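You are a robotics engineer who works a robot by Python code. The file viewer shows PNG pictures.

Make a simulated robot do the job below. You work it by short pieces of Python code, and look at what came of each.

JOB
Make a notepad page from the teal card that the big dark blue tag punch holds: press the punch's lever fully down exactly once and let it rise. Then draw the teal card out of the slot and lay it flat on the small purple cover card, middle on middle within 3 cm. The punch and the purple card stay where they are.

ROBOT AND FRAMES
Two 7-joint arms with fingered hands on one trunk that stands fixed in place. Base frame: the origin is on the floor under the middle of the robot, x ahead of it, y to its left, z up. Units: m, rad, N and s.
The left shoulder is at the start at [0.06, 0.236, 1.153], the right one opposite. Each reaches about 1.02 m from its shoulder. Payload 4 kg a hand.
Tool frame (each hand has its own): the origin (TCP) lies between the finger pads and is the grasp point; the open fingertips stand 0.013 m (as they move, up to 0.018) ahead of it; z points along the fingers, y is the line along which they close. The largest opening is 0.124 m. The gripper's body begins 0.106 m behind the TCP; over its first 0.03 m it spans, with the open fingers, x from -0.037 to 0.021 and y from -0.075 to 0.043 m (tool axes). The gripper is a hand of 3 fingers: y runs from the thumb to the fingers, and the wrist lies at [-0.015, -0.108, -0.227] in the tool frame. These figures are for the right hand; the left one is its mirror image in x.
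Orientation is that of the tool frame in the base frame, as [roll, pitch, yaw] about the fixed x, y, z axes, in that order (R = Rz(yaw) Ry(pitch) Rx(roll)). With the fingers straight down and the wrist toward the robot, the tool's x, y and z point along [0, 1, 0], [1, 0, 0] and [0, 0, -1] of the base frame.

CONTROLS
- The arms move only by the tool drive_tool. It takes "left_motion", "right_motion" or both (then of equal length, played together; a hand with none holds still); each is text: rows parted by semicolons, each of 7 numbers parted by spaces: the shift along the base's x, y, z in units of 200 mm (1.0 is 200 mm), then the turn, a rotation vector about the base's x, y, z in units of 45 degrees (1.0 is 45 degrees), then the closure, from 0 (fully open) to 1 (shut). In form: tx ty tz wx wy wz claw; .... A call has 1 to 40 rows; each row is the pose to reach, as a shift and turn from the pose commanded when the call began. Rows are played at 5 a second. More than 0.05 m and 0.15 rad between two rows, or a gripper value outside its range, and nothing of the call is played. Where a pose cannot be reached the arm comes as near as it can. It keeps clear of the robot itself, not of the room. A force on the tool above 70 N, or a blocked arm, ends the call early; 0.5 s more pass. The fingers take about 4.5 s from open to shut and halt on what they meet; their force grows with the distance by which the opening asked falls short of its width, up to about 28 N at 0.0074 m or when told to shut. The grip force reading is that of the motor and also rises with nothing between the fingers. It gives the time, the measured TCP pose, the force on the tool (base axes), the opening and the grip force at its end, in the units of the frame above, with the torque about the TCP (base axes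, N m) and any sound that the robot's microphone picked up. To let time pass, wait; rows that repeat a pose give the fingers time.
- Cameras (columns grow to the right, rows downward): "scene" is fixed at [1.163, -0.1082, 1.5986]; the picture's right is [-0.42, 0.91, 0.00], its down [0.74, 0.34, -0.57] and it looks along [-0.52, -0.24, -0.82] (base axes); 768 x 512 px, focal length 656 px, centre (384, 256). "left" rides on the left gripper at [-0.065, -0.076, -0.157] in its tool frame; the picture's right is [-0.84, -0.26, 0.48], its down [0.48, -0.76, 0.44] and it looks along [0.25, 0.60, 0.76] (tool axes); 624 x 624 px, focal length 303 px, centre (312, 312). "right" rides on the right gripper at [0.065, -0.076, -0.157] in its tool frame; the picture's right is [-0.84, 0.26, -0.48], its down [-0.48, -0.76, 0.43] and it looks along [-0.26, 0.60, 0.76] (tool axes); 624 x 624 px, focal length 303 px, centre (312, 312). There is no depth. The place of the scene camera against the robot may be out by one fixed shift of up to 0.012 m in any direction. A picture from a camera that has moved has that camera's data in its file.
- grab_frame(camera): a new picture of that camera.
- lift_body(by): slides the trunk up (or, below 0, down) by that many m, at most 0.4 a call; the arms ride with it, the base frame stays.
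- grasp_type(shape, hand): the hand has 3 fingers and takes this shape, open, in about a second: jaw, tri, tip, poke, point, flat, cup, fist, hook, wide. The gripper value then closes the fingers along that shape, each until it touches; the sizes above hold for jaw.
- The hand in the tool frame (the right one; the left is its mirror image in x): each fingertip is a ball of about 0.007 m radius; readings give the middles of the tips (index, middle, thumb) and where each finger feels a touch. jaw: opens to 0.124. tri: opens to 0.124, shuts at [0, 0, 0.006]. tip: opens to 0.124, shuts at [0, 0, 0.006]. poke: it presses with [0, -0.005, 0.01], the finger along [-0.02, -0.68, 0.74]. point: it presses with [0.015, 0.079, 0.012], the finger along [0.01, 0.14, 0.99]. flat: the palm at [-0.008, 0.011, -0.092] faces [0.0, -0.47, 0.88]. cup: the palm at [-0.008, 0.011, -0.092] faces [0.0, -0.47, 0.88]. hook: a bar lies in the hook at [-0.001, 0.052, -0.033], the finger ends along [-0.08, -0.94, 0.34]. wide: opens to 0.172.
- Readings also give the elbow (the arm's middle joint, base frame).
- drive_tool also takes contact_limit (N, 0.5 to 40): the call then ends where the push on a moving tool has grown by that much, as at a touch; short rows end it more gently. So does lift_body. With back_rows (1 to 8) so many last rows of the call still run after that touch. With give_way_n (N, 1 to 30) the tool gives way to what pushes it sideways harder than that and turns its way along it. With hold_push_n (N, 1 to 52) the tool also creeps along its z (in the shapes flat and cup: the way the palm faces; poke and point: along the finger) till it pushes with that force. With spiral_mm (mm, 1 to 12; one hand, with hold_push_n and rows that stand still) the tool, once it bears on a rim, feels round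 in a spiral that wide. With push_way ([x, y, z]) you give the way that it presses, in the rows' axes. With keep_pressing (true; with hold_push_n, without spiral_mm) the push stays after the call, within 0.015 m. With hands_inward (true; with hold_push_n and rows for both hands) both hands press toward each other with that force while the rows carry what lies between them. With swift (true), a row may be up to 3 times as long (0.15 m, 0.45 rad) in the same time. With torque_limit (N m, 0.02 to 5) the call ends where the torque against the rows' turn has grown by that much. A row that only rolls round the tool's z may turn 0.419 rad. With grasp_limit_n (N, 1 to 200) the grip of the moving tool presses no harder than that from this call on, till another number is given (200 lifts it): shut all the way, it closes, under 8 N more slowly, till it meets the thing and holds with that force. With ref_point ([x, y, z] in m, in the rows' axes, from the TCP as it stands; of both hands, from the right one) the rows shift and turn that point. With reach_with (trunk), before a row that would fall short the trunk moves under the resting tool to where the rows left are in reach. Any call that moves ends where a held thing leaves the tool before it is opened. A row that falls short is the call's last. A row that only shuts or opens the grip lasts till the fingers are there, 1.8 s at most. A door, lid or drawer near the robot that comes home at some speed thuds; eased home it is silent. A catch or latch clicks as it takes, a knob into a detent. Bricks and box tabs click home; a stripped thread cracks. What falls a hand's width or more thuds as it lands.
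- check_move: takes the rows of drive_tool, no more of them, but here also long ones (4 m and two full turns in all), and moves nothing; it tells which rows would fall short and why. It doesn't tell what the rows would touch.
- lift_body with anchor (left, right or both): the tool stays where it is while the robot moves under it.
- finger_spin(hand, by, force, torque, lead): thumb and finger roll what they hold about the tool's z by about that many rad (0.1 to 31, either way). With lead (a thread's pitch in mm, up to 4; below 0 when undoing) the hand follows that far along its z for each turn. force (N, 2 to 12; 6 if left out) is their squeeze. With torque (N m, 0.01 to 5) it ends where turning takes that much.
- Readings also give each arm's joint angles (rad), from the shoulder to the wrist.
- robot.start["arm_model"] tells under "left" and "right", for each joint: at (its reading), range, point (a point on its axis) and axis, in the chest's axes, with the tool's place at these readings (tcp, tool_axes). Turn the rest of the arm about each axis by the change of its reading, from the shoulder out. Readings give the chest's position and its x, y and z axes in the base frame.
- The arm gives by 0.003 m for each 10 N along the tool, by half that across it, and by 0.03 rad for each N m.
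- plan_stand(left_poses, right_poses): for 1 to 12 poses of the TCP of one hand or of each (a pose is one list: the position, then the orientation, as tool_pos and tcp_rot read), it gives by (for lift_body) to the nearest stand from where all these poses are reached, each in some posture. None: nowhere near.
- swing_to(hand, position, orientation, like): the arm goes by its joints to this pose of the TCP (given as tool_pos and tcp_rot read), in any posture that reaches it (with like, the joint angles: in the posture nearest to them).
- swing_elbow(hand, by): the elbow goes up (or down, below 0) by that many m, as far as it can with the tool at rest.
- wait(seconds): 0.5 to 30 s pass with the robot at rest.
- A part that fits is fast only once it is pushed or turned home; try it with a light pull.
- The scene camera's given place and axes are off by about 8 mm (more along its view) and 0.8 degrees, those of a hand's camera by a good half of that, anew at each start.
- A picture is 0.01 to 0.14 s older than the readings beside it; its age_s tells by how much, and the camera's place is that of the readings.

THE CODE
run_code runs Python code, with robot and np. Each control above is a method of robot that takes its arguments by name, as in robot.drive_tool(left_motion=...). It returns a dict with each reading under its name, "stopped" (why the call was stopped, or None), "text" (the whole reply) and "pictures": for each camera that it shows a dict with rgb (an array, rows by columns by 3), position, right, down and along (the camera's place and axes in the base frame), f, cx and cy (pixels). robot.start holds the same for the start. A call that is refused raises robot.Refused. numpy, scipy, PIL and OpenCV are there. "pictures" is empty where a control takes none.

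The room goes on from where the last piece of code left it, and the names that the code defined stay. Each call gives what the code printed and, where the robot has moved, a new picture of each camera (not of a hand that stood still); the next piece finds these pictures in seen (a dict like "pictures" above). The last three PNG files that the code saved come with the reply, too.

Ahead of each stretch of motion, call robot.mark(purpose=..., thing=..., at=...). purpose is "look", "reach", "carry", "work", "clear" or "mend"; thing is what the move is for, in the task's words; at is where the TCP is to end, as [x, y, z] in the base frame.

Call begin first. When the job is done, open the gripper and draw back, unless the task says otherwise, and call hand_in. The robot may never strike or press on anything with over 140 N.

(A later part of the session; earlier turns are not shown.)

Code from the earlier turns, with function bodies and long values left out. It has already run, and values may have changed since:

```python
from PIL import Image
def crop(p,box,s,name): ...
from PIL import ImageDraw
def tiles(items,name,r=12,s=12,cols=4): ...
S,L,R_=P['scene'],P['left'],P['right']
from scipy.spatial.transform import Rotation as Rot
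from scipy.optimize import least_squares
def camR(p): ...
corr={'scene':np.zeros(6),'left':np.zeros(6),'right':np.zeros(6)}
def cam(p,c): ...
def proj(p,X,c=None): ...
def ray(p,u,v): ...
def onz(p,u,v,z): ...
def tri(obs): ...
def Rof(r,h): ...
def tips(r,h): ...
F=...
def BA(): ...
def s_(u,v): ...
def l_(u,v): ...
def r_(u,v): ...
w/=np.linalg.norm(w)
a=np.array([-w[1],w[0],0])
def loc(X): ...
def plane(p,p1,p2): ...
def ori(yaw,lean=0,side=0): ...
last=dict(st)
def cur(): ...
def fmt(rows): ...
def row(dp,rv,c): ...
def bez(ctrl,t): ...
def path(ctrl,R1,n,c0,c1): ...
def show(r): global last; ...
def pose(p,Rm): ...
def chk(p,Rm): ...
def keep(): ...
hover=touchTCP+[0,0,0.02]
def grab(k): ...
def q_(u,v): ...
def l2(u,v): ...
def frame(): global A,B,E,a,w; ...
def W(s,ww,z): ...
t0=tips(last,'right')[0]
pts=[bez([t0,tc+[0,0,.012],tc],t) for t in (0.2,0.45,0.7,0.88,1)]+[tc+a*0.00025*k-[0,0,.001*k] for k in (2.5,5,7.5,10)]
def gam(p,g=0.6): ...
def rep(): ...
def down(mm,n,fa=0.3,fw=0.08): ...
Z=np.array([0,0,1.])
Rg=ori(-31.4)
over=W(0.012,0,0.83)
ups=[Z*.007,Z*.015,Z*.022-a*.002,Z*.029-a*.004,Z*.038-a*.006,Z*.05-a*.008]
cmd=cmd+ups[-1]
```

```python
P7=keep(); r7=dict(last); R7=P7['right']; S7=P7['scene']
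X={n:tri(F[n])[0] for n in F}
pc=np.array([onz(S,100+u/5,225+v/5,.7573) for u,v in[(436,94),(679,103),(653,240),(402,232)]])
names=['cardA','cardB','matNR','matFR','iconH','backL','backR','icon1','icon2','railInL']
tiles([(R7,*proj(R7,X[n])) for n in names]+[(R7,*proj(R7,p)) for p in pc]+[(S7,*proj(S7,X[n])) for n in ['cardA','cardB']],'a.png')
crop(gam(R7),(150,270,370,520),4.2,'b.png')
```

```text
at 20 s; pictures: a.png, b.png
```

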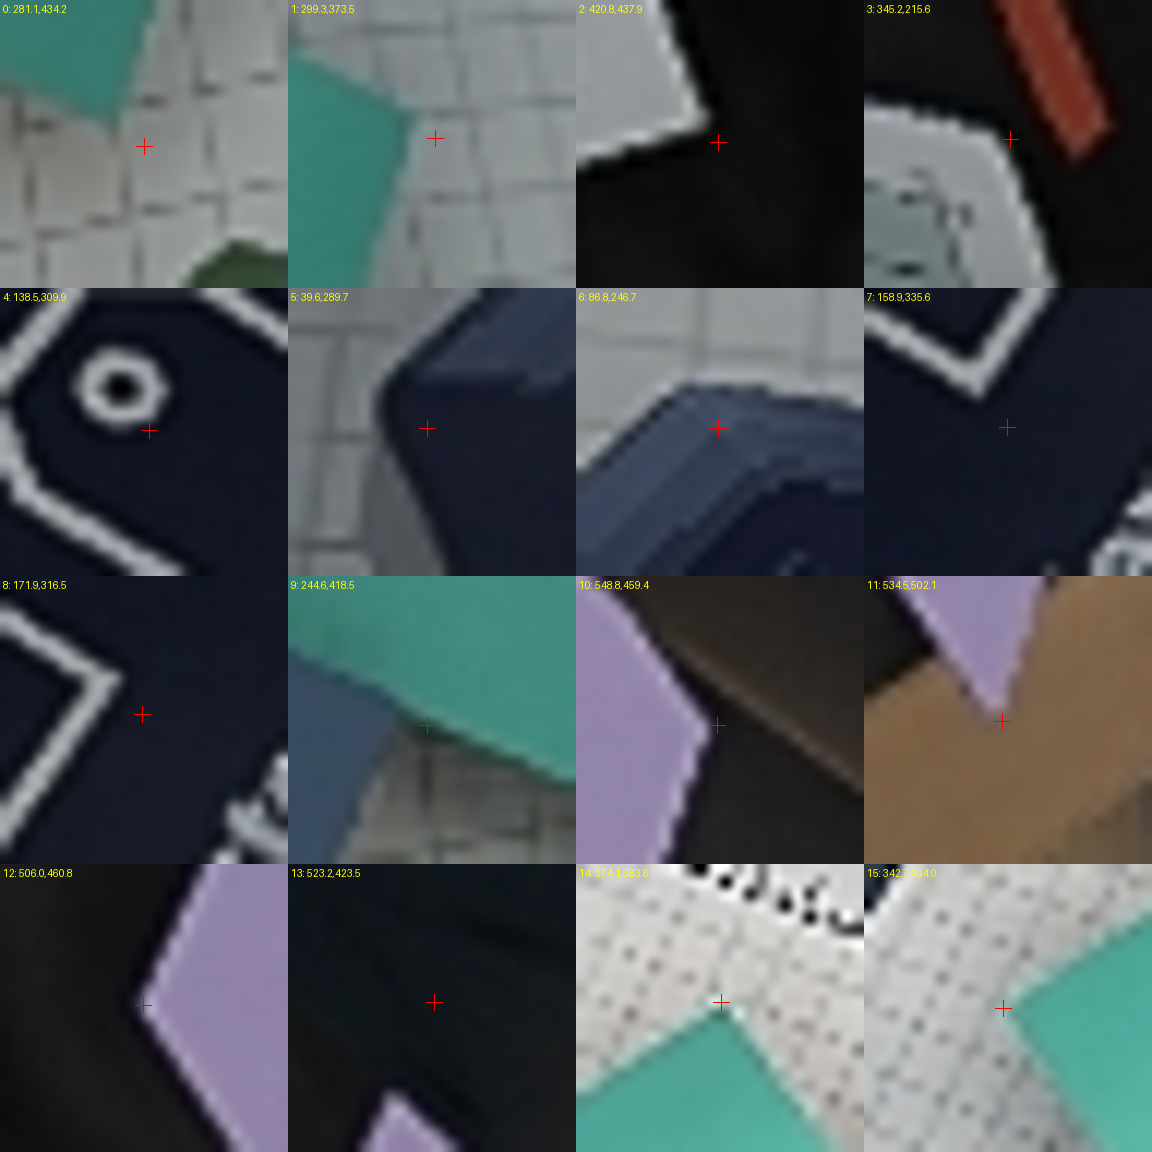

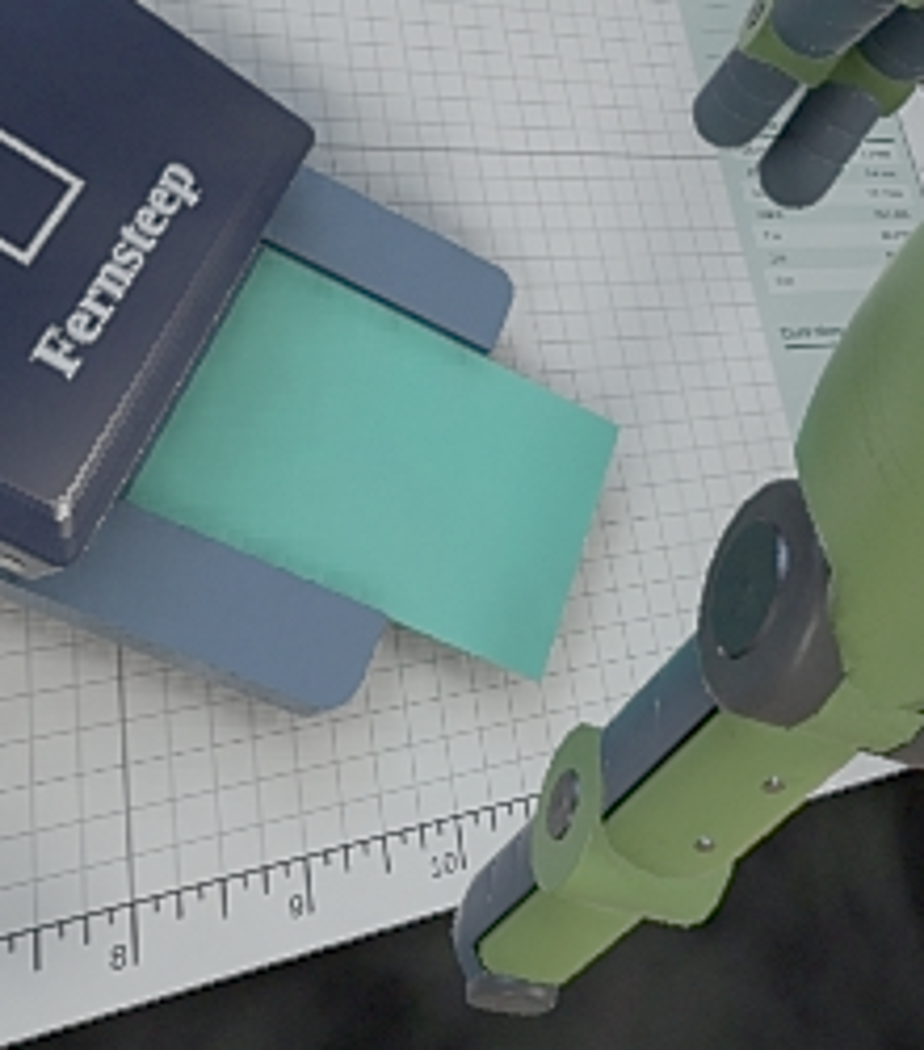

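```python
for n,uv in {'cardA':(278.7,432.5),'cardB':(297.5,372),'matNR':(420.1,436.3),'matFR':(344.2,214.9),'iconH':(136.1,306.4),'icon1':(156.4,332.2),'icon2':(169.2,313.6),'railInL':(242.2,416.7),'pur1':(534.4,502),'pur2':(505.6,460.8)}.items(): F[n].append((R7,*uv))
F['railInR']=[(R7,150+490/4.2,270+351/4.2),q_(782,596),l_(677,210)]
BA(); frame()
robot.mark(purpose='reach',thing="the teal card",at=[float(x) for x in W(0.012,0,0.78)])
tgt=W(0.012,0,0.798)
show(robot.drive_tool(right_motion=path([tgt],Rg,10,0.0,0.46),grasp_limit_n=4))
print(tgt,[loc(t) for t in tips(last,'right')])
```

```text
{'scene': array([-0.0046,  0.0018, -0.0026, -0.0071,  0.0149,  0.009 ]), 'left': array([-0.0002,  0.0012,  0.0052,  0.0012, -0.0086,  0.001 ]), 'right': array([-0.0029,  0.0044, -0.0069,  0.0015,  0.0009,  0.0056])} 62.05755562461141
matNR [ 0.8104 -0.4149  0.7606] [[0.1, 0.6], [0.7, -0.1], [0.4, 1.1], [-0.3, -0.1], [0.4, 0.4]]
matNL [0.8099 0.018  0.7687] [[-1.0, -0.5], [-1.1, -0.1], [-0.0, 0.0], [0.4, 0.4]]
matFL [1.0949 0.0185 0.7618] [[0.2, -0.2], [0.2, 0.2], [-1.4, -1.8], [-0.0, -0.2], [0.7, 0.6]]
matFR [ 1.0918 -0.4155  0.7616] [[-0.1, 0.2], [-0.2, 0.2], [0.4, -0.5]]
cardA [ 0.8414 -0.2641  0.7706] [[-0.3, 0.1], [-0.3, 0.0], [0.0, -0.0], [-0.4, -0.2], [-0.7, -0.0], [0.2, -0.3], [1.2, 0.2]]
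cardB [ 0.8847 -0.2902  0.7704] [[-0.1, 0.4], [0.0, -0.1], [-0.1, -0.4], [-0.4, 0.1], [-0.4, -0.0], [0.8, -0.0], [0.9, -0.1]]
pur1 [ 0.7121 -0.5626  0.7555] [[-0.1, -0.1], [-0.2, -0.0], [0.1, -0.0]]
pur2 [ 0.76   -0.5424  0.756 ] [[0.0, -0.0], [-0.2, 0.1], [0.3, -0.4]]
wh2 [ 0.8104 -0.5879  0.7566] [[0.0, 0.0], [0.0, 0.0]]
pk [ 0.892  -0.6052  0.7571] [[0.4, 0.3], [0.3, 0.1]]
levHL [ 0.8674 -0.1878  0.7898] [[0.8, -0.3], [-0.4, 1.0], [1.8, -0.5], [-0.6, 2.1]]
levHR [ 0.9384 -0.2309  0.7896] [[-0.0, -0.2], [-0.4, -0.3], [-0.1, 0.4]]
icon1 [ 0.9108 -0.1834  0.7985] [[-0.6, 0.3], [0.3, -0.5], [-0.8, -0.3], [-0.3, -0.1], [0.4, 0.6]]
icon2 [ 0.9236 -0.1911  0.7989] [[-0.1, 0.1], [-0.1, -0.1], [-0.2, 0.0], [0.6, 0.1]]
iconH [ 0.9257 -0.1725  0.8034] [[-0.1, 0.1], [-0.1, -0.1], [0.1, -0.3], [0.3, 0.5]]
railL [ 0.8424 -0.2282  0.7738] [[0.2, -0.3], [-0.5, 0.5], [0.6, -0.0]]
railR [ 0.9136 -0.2722  0.7737] [[0.3, 0.0], [-0.1, -0.1], [0.2, 0.2]]
backL [ 0.9325 -0.1283  0.811 ] [[-0.5, -0.6], [-0.1, 0.7], [0.2, -0.1], [-0.5, -1.1]]
baseSh [ 0.8961 -0.1401  0.7631] [[0.3, 0.4], [0.1, -0.3], [0.0, -0.6]]
baseF [ 0.8444 -0.229   0.7618] [[-0.5, 0.2], [0.0, 0.2], [0.9, -0.4]]
backR [ 0.9624 -0.1465  0.8109] [[-0.5, 0.1], [0.5, -0.4], [-0.6, -0.1], [-0.4, -0.5]]
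pin [ 0.8715 -0.1813  0.7825] [[-0.0, 0.4], [-0.8, 0.1], [0.3, -0.9]]
railInL [ 0.8567 -0.2378  0.7728] [[-0.2, 0.1], [-1.2, 0.3], [0.2, -0.7], [0.1, -0.0], [0.9, 0.2]]
shL [ 0.8945 -0.1428  0.8037] [[0.6, 0.4], [0.7, -0.5], [-0.5, -0.0]]
railInR [ 0.9011 -0.264   0.7736] [[0.6, 0.2], [-0.3, 0.3], [-0.3, -0.1]]
scene [ 0.9 -3.1]; scene [ 2.  -1.3]; scene [ 0.  -0.2]; scene [ 2.  -1.4]; scene [ 1.7 -1.4]; scene [ 2.4 -1.6]; left [0.7 0.8]; left [0.2 1.6]; left [-2.8  0.1]; right [-0.8  0.1]; right [-0.3  1. ]; right [-0.1  0.9]; 
[ 0.8536 -0.5209  0.    ] -31.39421951688129 [ 0.8631 -0.2772  0.7705]
matNR [-0.145   0.0268  0.7606]
matNL [ 0.2242 -0.1992  0.7687]
matFL [0.3732 0.0439 0.7618]
matFR [0.0011 0.2673 0.7616]
cardA [-0.0001 -0.0253  0.7706]
cardB [0.0001 0.0253 0.7704]
pur1 [-0.3223  0.0198  0.7555]
pur2 [-0.2801  0.0501  0.756 ]
wh2 [-0.2927  0.1169  0.7566]
pk [-0.265   0.1955  0.7571]
levHL [ 0.0786 -0.0429  0.7898]
levHR [0.0787 0.0402 0.7896]
icon1 [ 0.1049 -0.0081  0.7985]
icon2 [0.105  0.0068 0.7989]
iconH [ 0.1219 -0.0011  0.8034]
railL [ 0.031  -0.0432  0.7738]
railR [0.0306 0.0406 0.7737]
backL [ 0.1632 -0.0182  0.811 ]
baseSh [ 0.1342 -0.0432  0.7631]
baseF [ 0.0314 -0.0411  0.7618]
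backR [0.1633 0.0167 0.8109]
pin [ 0.0862 -0.0428  0.7825]
railInL [ 0.0303 -0.026   0.7728]
shL [ 0.131  -0.0431  0.8037]
railInR [0.0311 0.0256 0.7736]
max step 0.004832345168573226 0.0009933676361155407
t: 22.9
right_tool_pos: [0.8676, -0.2658, 0.7964]
right_tcp_rot: [3.14, 0.008, 1.023]
right_force: [1.1, 0.3, 0.6]
right_torque: [0.0, -0.02, -0.03]
right_width: 0.0679
right_grasp_force: 0.0
right_shape: jaw
right_fingertips: [[0.0085, 0.0393, 0.0049], [-0.0087, 0.0405, 0.0049], [-0.0007, -0.0416, 0.0058]]
right_joint angles: [-0.492, 1.499, -1.346, 1.037, 0.958, 0.609, 0.175]
right_elbow: [0.4261, -0.095, 1.1254]
right joints allow a turn about the tool's z of: [0.698, -1.396]
chest position: [0.0026, -0.0002, 1.0538]
[ 0.8693 -0.2669  0.798 ] [array([0.0205, 0.0372, 0.7915]), array([0.0033, 0.0384, 0.7916]), array([ 0.0113, -0.0437,  0.7905])]
at 23 s; pictures: scene, right
```

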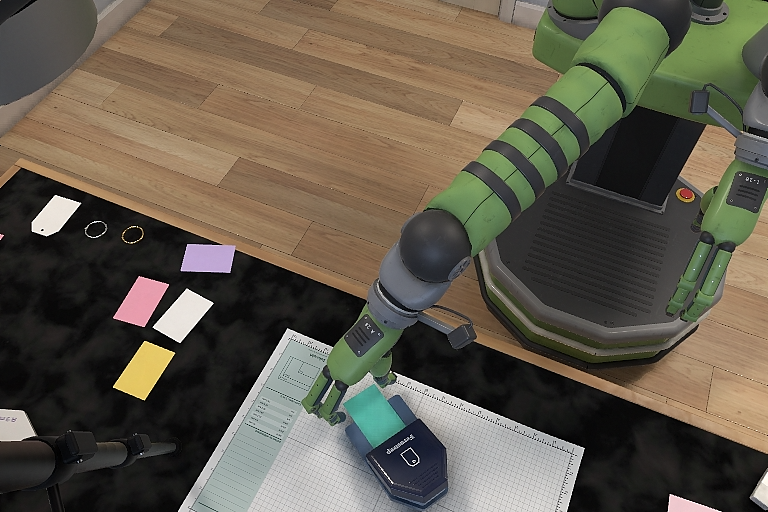

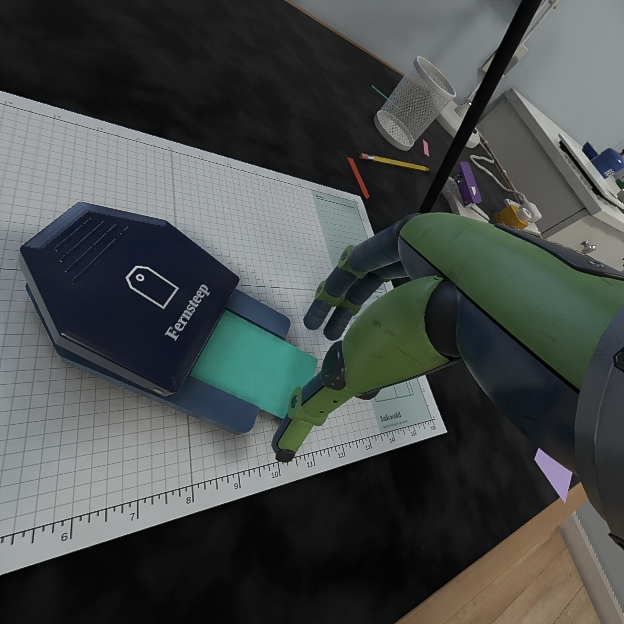

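```python
P8=keep(); r8=dict(last); R8=P8['right']; S8=P8['scene']; L8=grab('left')
def overlay(p,box,s,name,pts=(),balls=(),g=0.6):
    im=Image.fromarray(gam(p,g)).crop(box); im=im.resize((int(im.width*s),int(im.height*s)),Image.BICUBIC); d=ImageDraw.Draw(im)
    for X in pts:
        x,y=(proj(p,X)-box[:2])*s; d.line((x-7,y,x+7,y),fill=(255,0,0)); d.line((x,y-7,x,y+7),fill=(255,0,0))
    o,Rm=cam(p,corr[p['name']])
    for X in balls:
        v=(X-o)/np.linalg.norm(X-o);e1=np.cross(v,[.3,.5,.8]);e1/=np.linalg.norm(e1);e2=np.cross(v,e1)
        c=[tuple((proj(p,X+.007*(np.cos(t)*e1+np.sin(t)*e2))-box[:2])*s) for t in np.linspace(0,2*np.pi,30)]; d.line(c,fill=(255,255,0))
    im.save(name)
X={n:tri(F[n])[0] for n in F}
mk=[X[n] for n in('cardA','cardB','railInL','railInR','icon1','icon2')]
def views():
    overlay(grab('right'),(200,270,400,480),4.8,'a.png',mk,tips(last,'right'))
    overlay(grab('scene'),(290,350,420,450),8,'b.png',mk,tips(last,'right'),1)
    overlay(grab('left'),(480,30,610,140),8,'c.png',mk,tips(last,'right'),.8)
views()
```

```text
at 23 s; pictures: a.png, b.png, c.png
```

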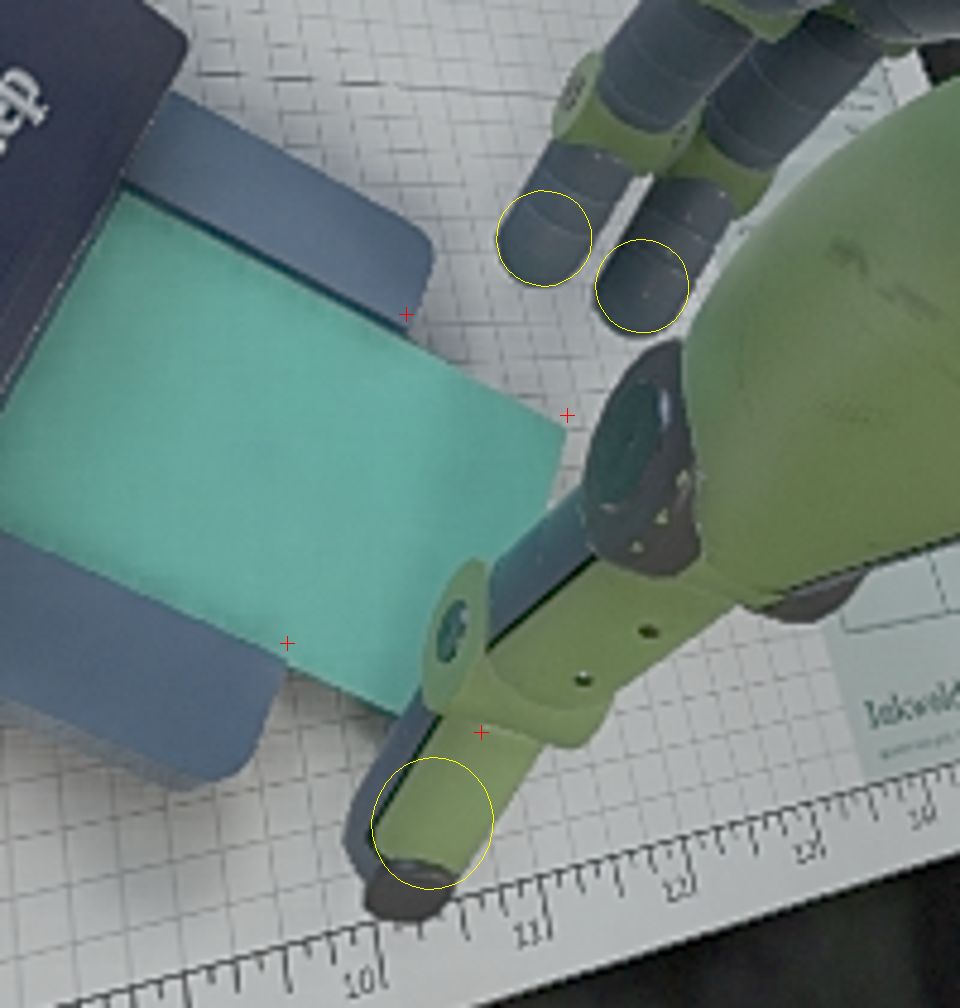

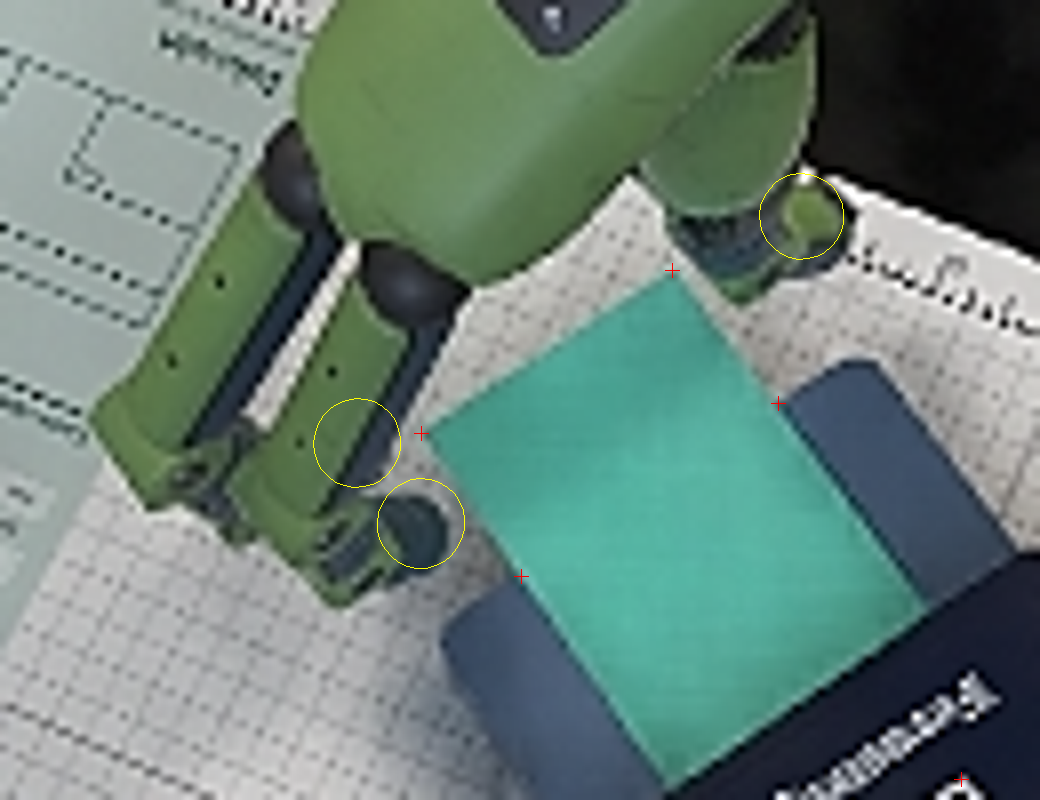

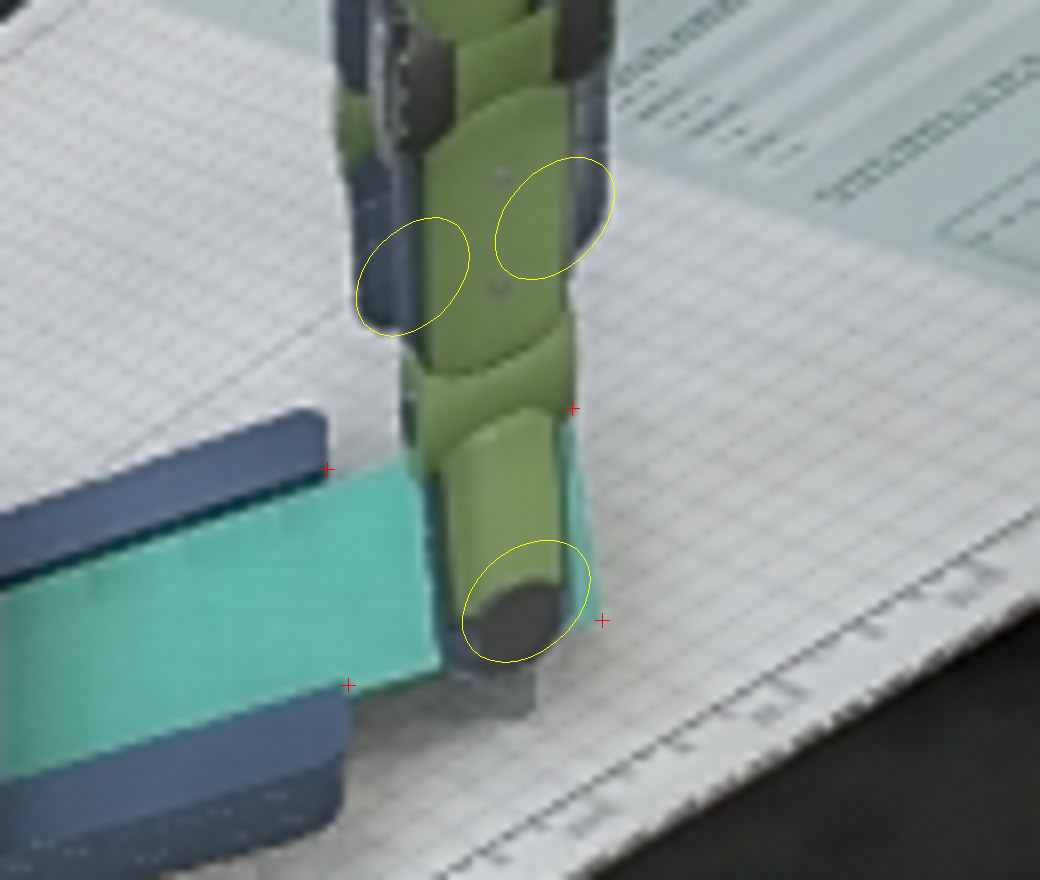

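```python
R8=grab('right')
names=['cardB','railInL','railInR','iconH','icon1','icon2','matNR','matFR']
tiles([(R8,*proj(R8,X[n])) for n in names],'a.png')
```

```text
at 23 s; pictures: a.png
```

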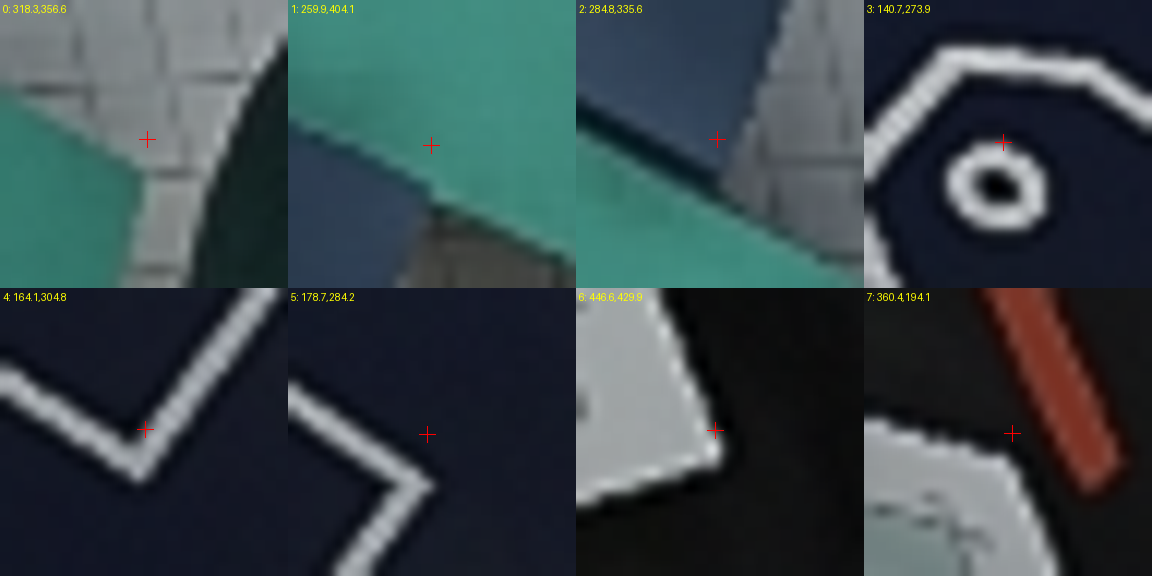

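```python
def pnp(p,obs,r):
    tcp=np.array(r['right_tool_pos'])
    def T(x,Y): return tcp+x[:3]+Rot.from_rotvec(x[3:]).apply(Y-tcp)
    def Ti(x,Y): return tcp+Rot.from_rotvec(-x[3:]).apply(Y-tcp-x[:3])
    def res(x): return np.concatenate([(proj(p,Ti(x,X[n]))-uv)/.5 for n,uv in obs.items()]+[x[:3]/.0015,x[3:]/.003])
    s=least_squares(res,np.zeros(6)); print(s.x,np.round(s.fun,1))
    for t in tips(r,'right'): print(loc(T(s.x,t)))
    return s.x
obs8={'cardB':(318,359.5),'railInL':(260,407.9),'railInR':(285,338.7),'iconH':(140.1,277.5),'icon1':(163.4,308.3),'icon2':(178.1,288.6),'matNR':(447.3,432.8),'matFR':(360.2,196.2)}
x8=pnp(R8,obs8,last)
```

```text
[ 0.0021 -0.0003  0.0004 -0.0002 -0.0024  0.0006] [ 0.7  0.2 -0.4 -0.1 -0.6 -0.  -0.1  0.6  0.3  0.8  0.2 -1.5 -0.4 -0.2  0.3 -0.3  1.4 -0.2  0.2 -0.1 -0.8  0.2]
[0.0214 0.0392 0.792 ]
[0.0042 0.0404 0.7921]
[ 0.0121 -0.0417  0.7908]
at 23 s; pictures: none, as the robot has not moved
```

```python
d=-Z*0.0205+w*0.0006
rows=[row(d*t,[0,0,0],0.46+0.06*min(1,t/0.7)) for t in(0.15,0.37,0.6,0.8,0.93,1)]
show(robot.drive_tool(right_motion=fmt(rows),contact_limit=3))
print([loc(t) for t in tips(last,'right')]); views()
```

```text
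t: 24.6
right_tool_pos: [0.8694, -0.2661, 0.777]
right_tcp_rot: [3.14, 0.008, 1.023]
right_force: [0.8, 0.2, 0.5]
right_torque: [0.02, 0.04, 0.01]
right_width: 0.059
right_grasp_force: 0.1
right_shape: jaw
right_fingertips: [[0.007, 0.0369, 0.0057], [-0.0088, 0.0379, 0.0048], [-0.0002, -0.038, 0.0075]]
right_touch: [-, -, [0.0003, -0.0376, 0.014]]
right_joint angles: [-0.476, 1.524, -1.332, 1.025, 0.958, 0.586, 0.185]
right_elbow: [0.4309, -0.0983, 1.1145]
right joints allow a turn about the tool's z of: [0.698, -1.396]
chest position: [0.0025, -0.0002, 1.0538]
[array([0.0197, 0.0365, 0.7713]), array([0.0039, 0.0375, 0.7723]), array([ 0.0125, -0.0384,  0.7694])]
at 25 s; pictures: scene, right, a.png, b.png, c.png
```

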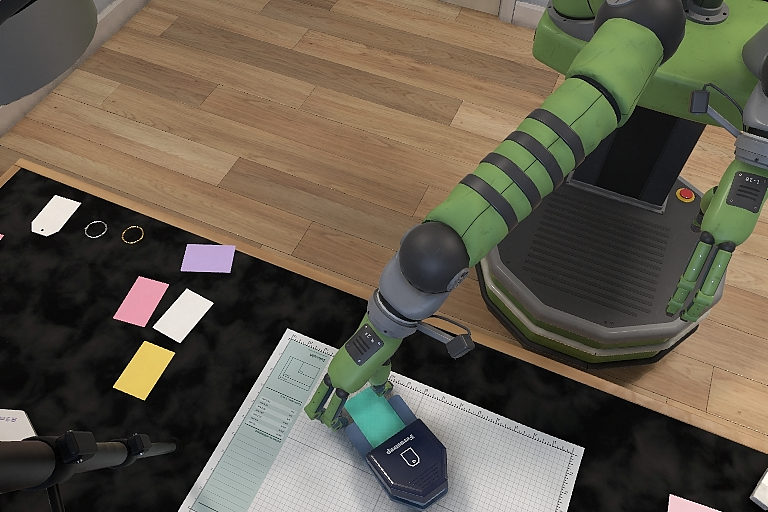

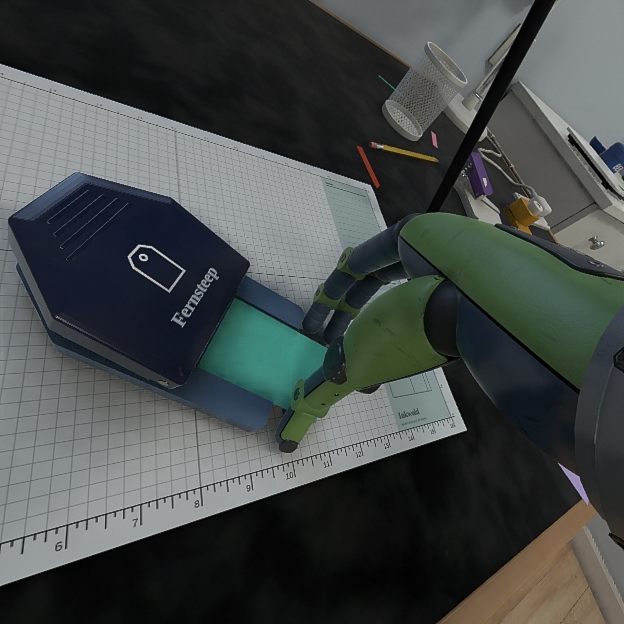

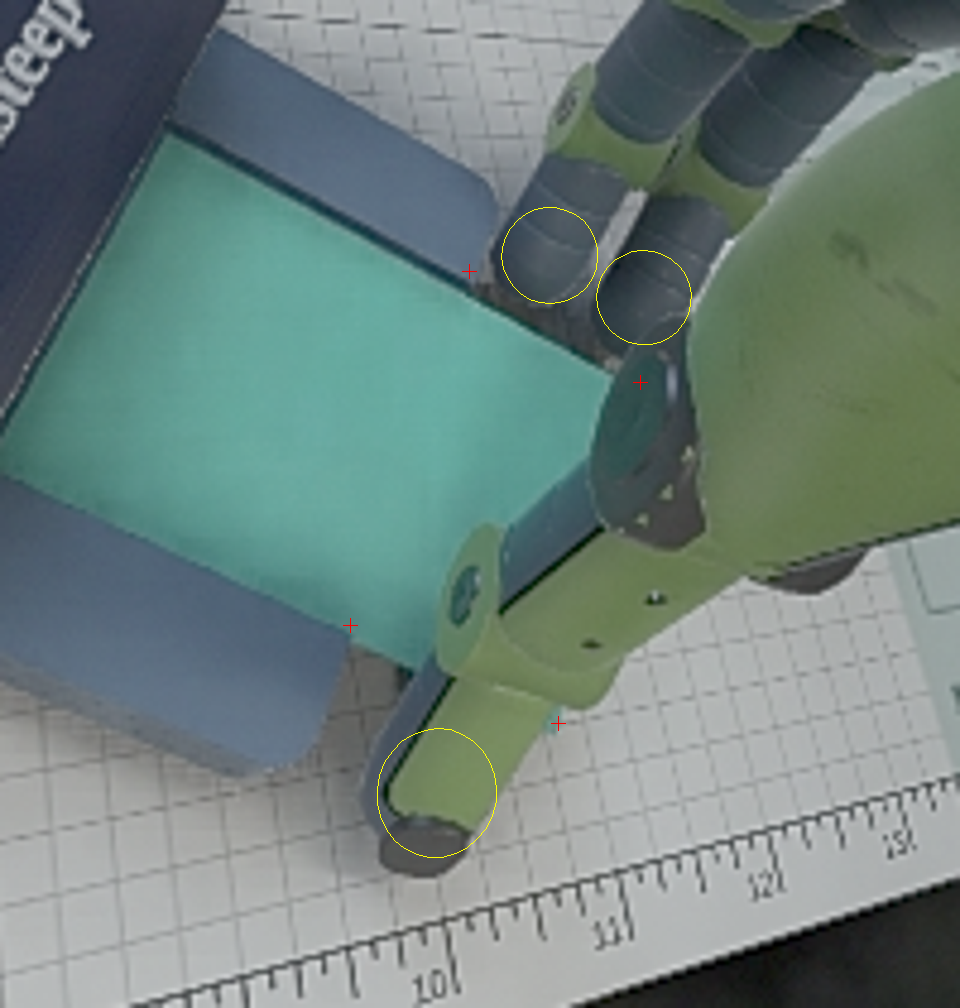

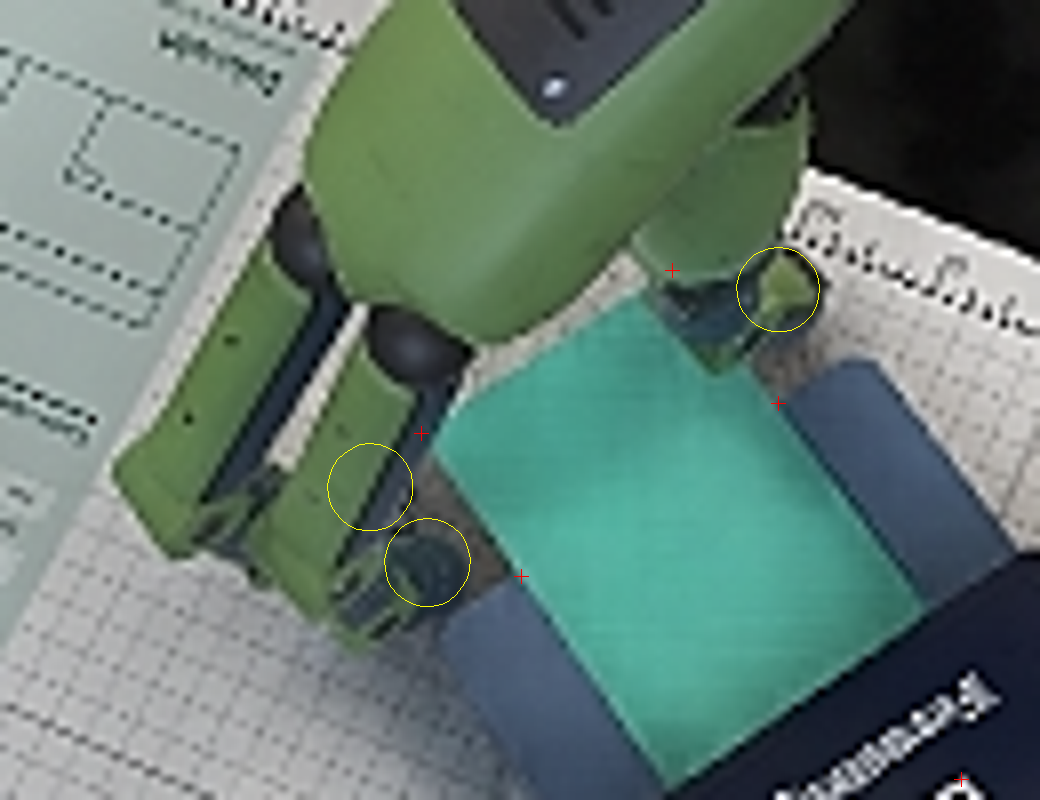

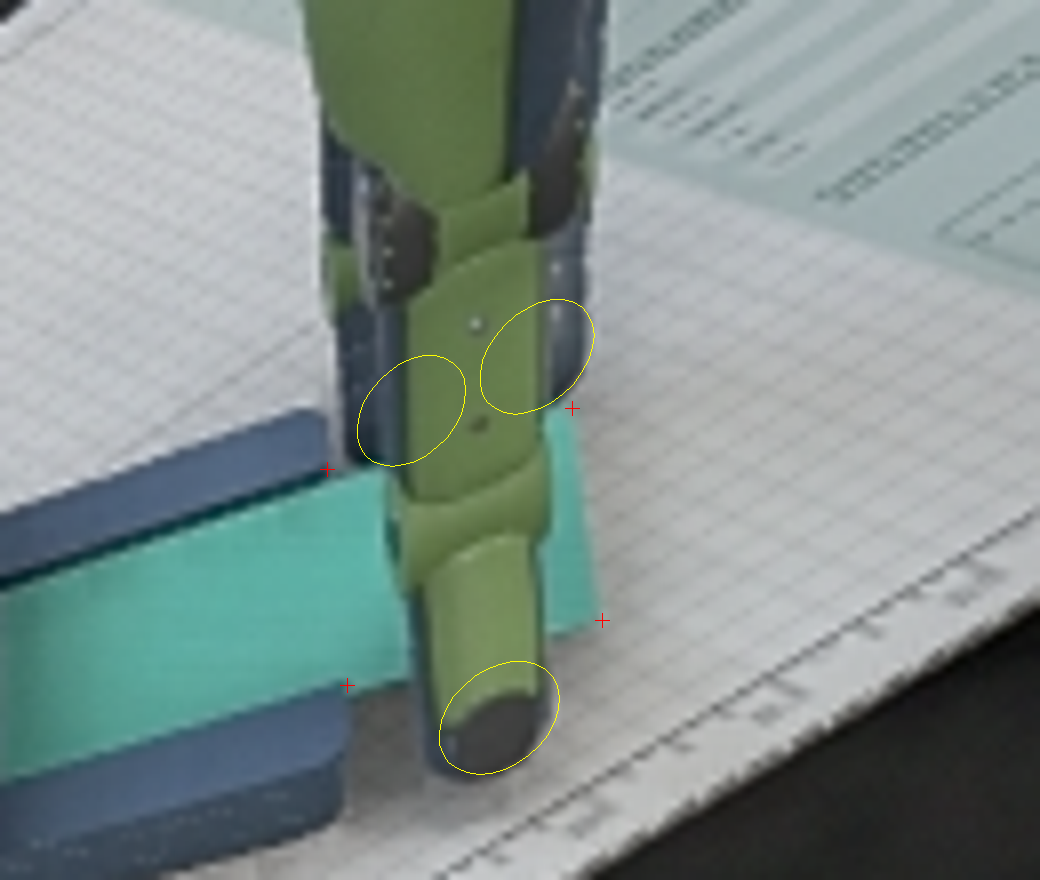

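```python
d=Z*0.0005
rows=[row(d,[0,0,0],c) for c in(0.56,0.60,0.66,0.66,0.66)]
show(robot.drive_tool(right_motion=fmt(rows),grasp_limit_n=4))
print([loc(t) for t in tips(last,'right')]); views()
```

```text
t: 26.5
right_tool_pos: [0.8675, -0.2666, 0.7775]
right_tcp_rot: [3.14, 0.008, 1.023]
right_force: [-0.2, 0.2, 3.1]
right_mean force: [-0.84, -0.04, 1.89]
right_torque: [-0.01, 0.03, -0.01]
right_width: 0.0461
right_grasp_force: 4.5
right_shape: jaw
right_fingertips: [[0.0076, 0.03, 0.0045], [-0.0092, 0.0291, 0.0047], [0.0, -0.0294, 0.008]]
right_touch: [[0.0086, 0.0265, 0.0086], -, [0.0011, -0.0256, 0.011]]
right_joint angles: [-0.475, 1.522, -1.332, 1.025, 0.958, 0.586, 0.183]
right_elbow: [0.4309, -0.0983, 1.1145]
right joints allow a turn about the tool's z of: [0.698, -1.396]
chest position: [0.0023, -0.0002, 1.0538]
[array([0.0189, 0.0283, 0.773 ]), array([0.0021, 0.0274, 0.7729]), array([ 0.0113, -0.0311,  0.7695])]
at 27 s; pictures: scene, right, a.png, b.png, c.png
```

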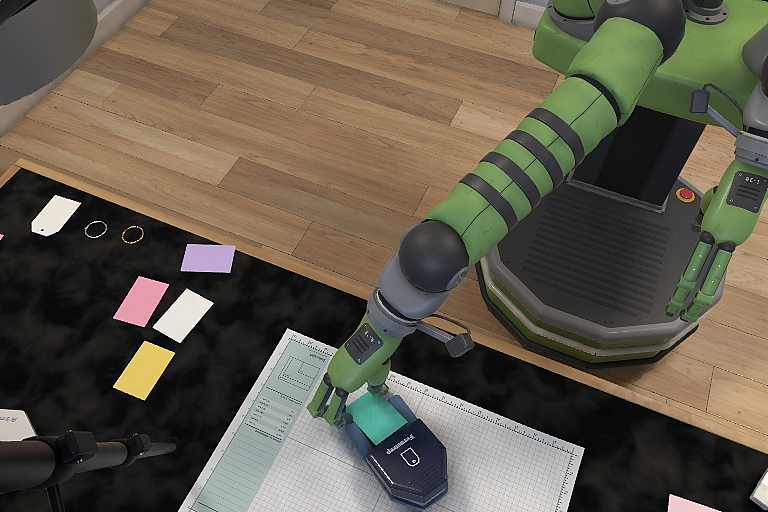

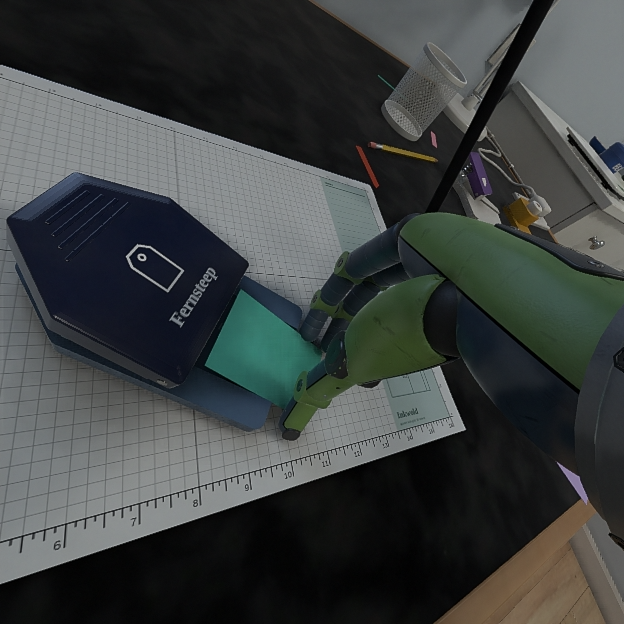

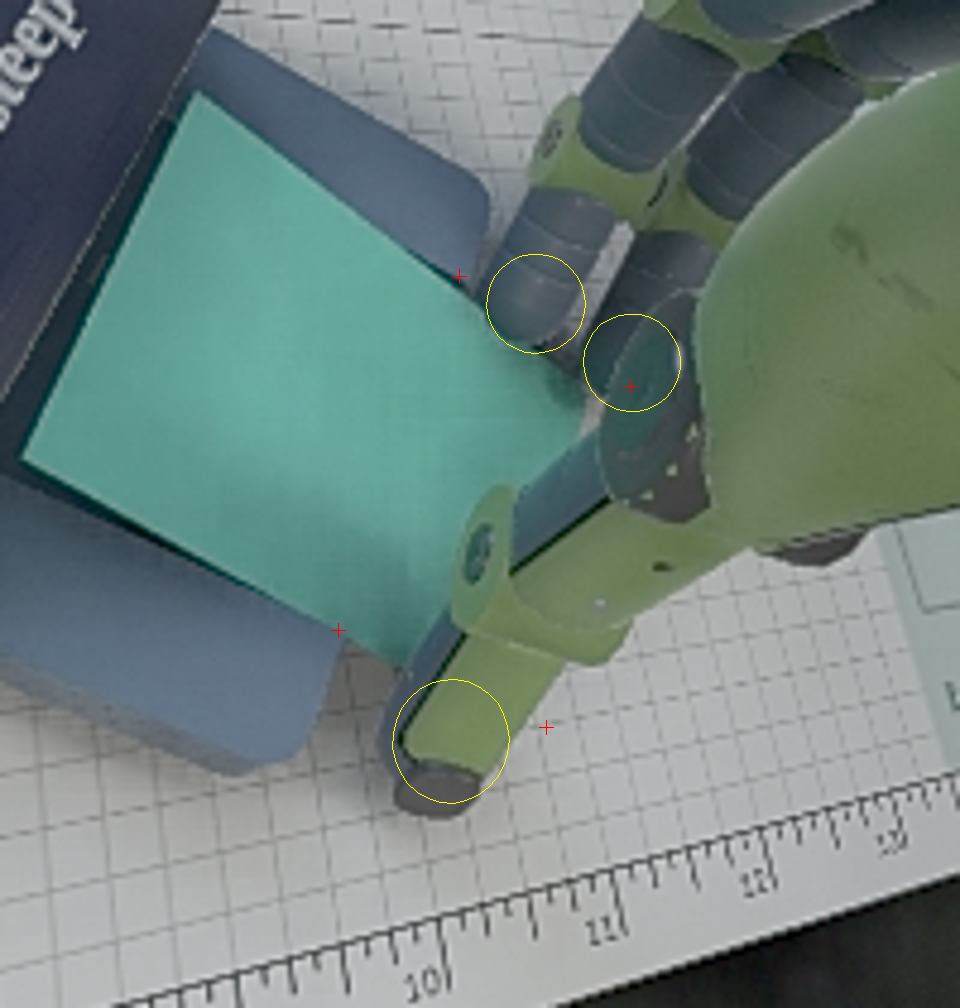

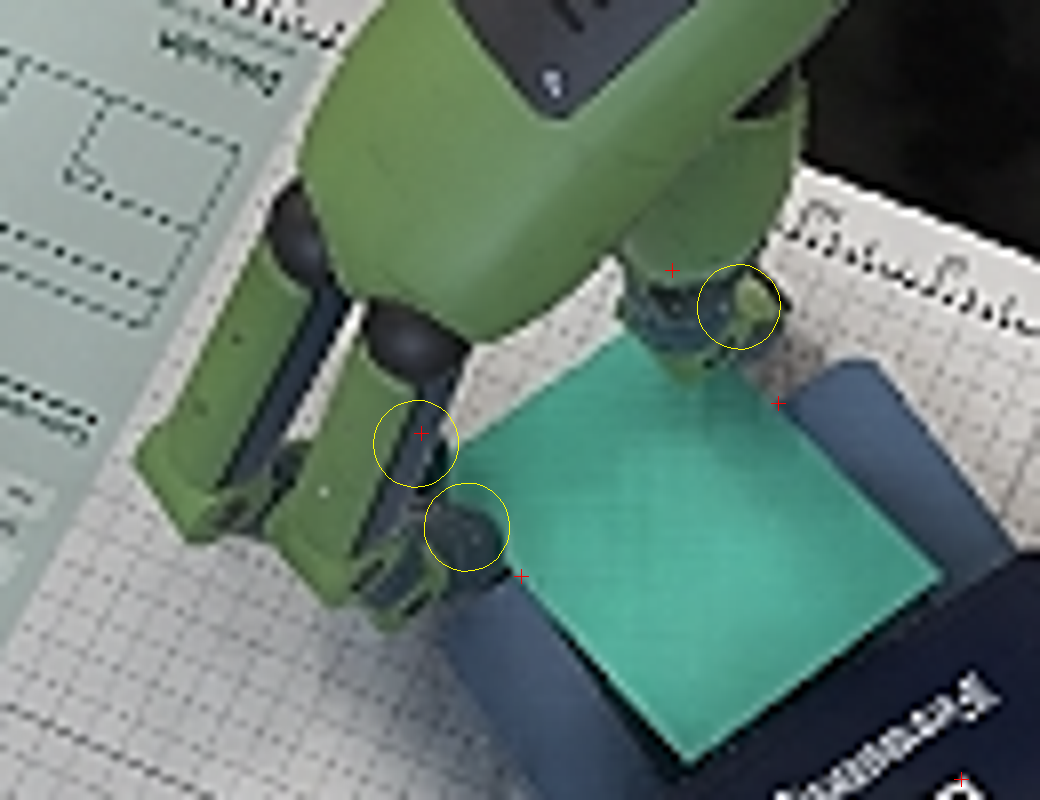

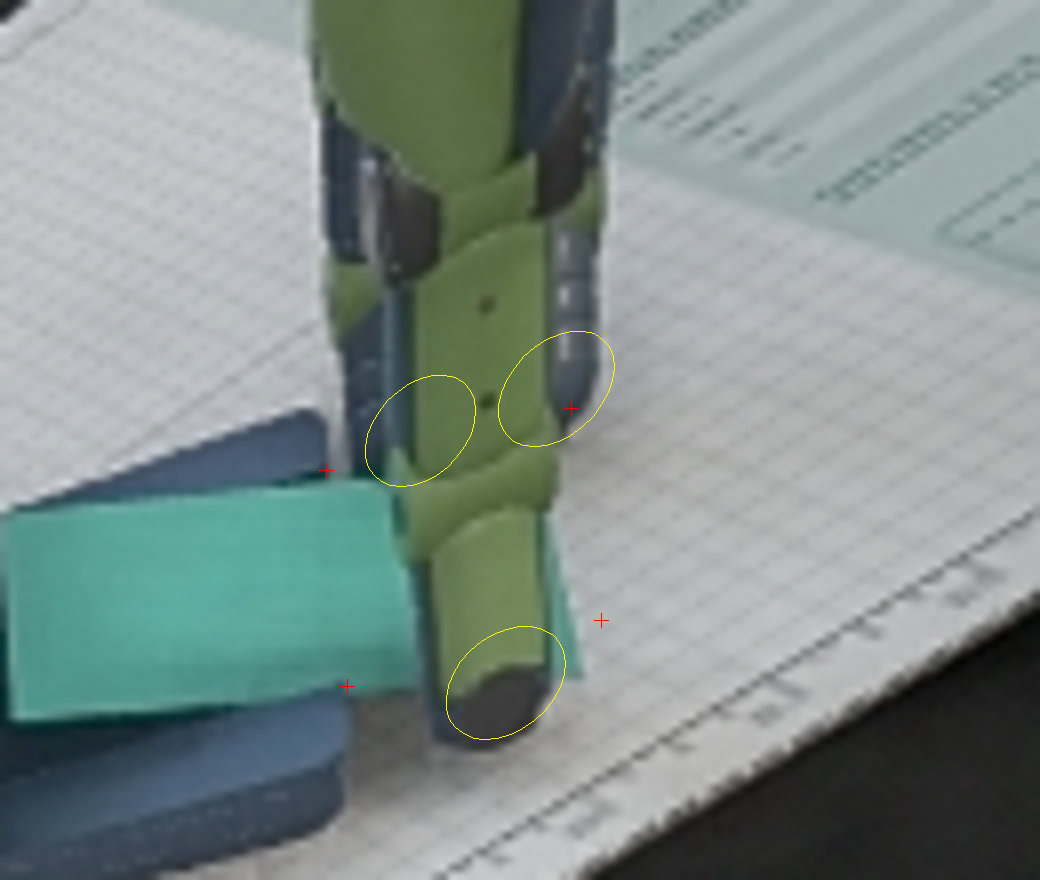

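```python
R9,S9,L9=grab('right'),grab('scene'),grab('left'); r9=dict(last)
rr=lambda u,v:(R9,200+u/4.8,270+v/4.8); ss=lambda u,v:(S9,290+u/8,350+v/8); ll=lambda u,v:(L9,480+u/8,30+v/8)
for n,o in {'inL':[rr(21,459-14),ss(941,576),ll(10,720)],'inR':[rr(197,90-12),ss(689,765),ll(5,518)],'B':[rr(585,398-12),ss(443,455)]}.items():
    Y,e=tri(o);print(n,loc(Y),e)
for z in(.762,.764,.766): print(loc(onz(*ll(583,678),z)),loc(onz(*rr(585,398-12),z)))
crop(gam(R9,.5),(270,300,350,380),12,'a.png')
crop(gam(R9,.45),(160,250,300,420),6,'b.png')
print(last['text'])
```

```text
inL [ 0.0734 -0.0274  0.7859] [[-1.4, 0.4], [-0.1, 0.2], [0.6, -0.5]]
inR [0.0753 0.0233 0.7861] [[-0.9, 1.0], [-0.4, -0.1], [-0.2, -0.4]]
B [0.0049 0.0239 0.7671] [[0.9, 0.4], [0.2, 0.5]]
[ 0.0012 -0.025   0.762 ] [0.0034 0.0271 0.762 ]
[ 0.0015 -0.0276  0.764 ] [0.0043 0.0258 0.764 ]
[ 0.0019 -0.0303  0.766 ] [0.0052 0.0245 0.766 ]
t: 26.5
left_tool_pos: [0.5967, 0.0569, 0.9186]
left_tcp_rot: [-3.139, -0.002, 1.572]
left_force: [0.7, -0.8, 0.3]
left_mean force: [0.2, -0.04, -0.17]
left_torque: [0.05, 0.01, 0.02]
left_width: 0.1235
left_grasp_force: 0.0
left_shape: jaw
left_fingertips: [[-0.0087, 0.0682, 0.005], [0.0088, 0.0681, 0.0045], [0.0003, -0.0687, 0.0028]]
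left_joint angles: [-1.11, 0.726, -0.885, 2.053, -0.209, 0.098, 0.59]
left_elbow: [0.2123, 0.1069, 1.3995]
right_tool_pos: [0.8675, -0.2666, 0.7775]
right_tcp_rot: [3.14, 0.008, 1.023]
right_force: [-0.2, 0.2, 3.1]
right_mean force: [-0.84, -0.04, 1.89]
right_torque: [-0.01, 0.03, -0.01]
right_width: 0.0461
right_grasp_force: 4.5
right_shape: jaw
right_fingertips: [[0.0076, 0.03, 0.0045], [-0.0092, 0.0291, 0.0047], [0.0, -0.0294, 0.008]]
right_touch: [[0.0086, 0.0265, 0.0086], -, [0.0011, -0.0256, 0.011]]
right_joint angles: [-0.475, 1.522, -1.332, 1.025, 0.958, 0.586, 0.183]
right_elbow: [0.4309, -0.0983, 1.1145]
right joints allow a turn about the tool's z of: [0.698, -1.396]
trunk travel left (down, up): [-0.416, 0.174]
chest position: [0.0023, -0.0002, 1.0538]
chest axes: [[1.0, -0.0001, -0.0023], [0.0001, 1.0, 0.0002], [0.0023, -0.0002, 1.0]]
at 27 s; pictures: a.png, b.png
```

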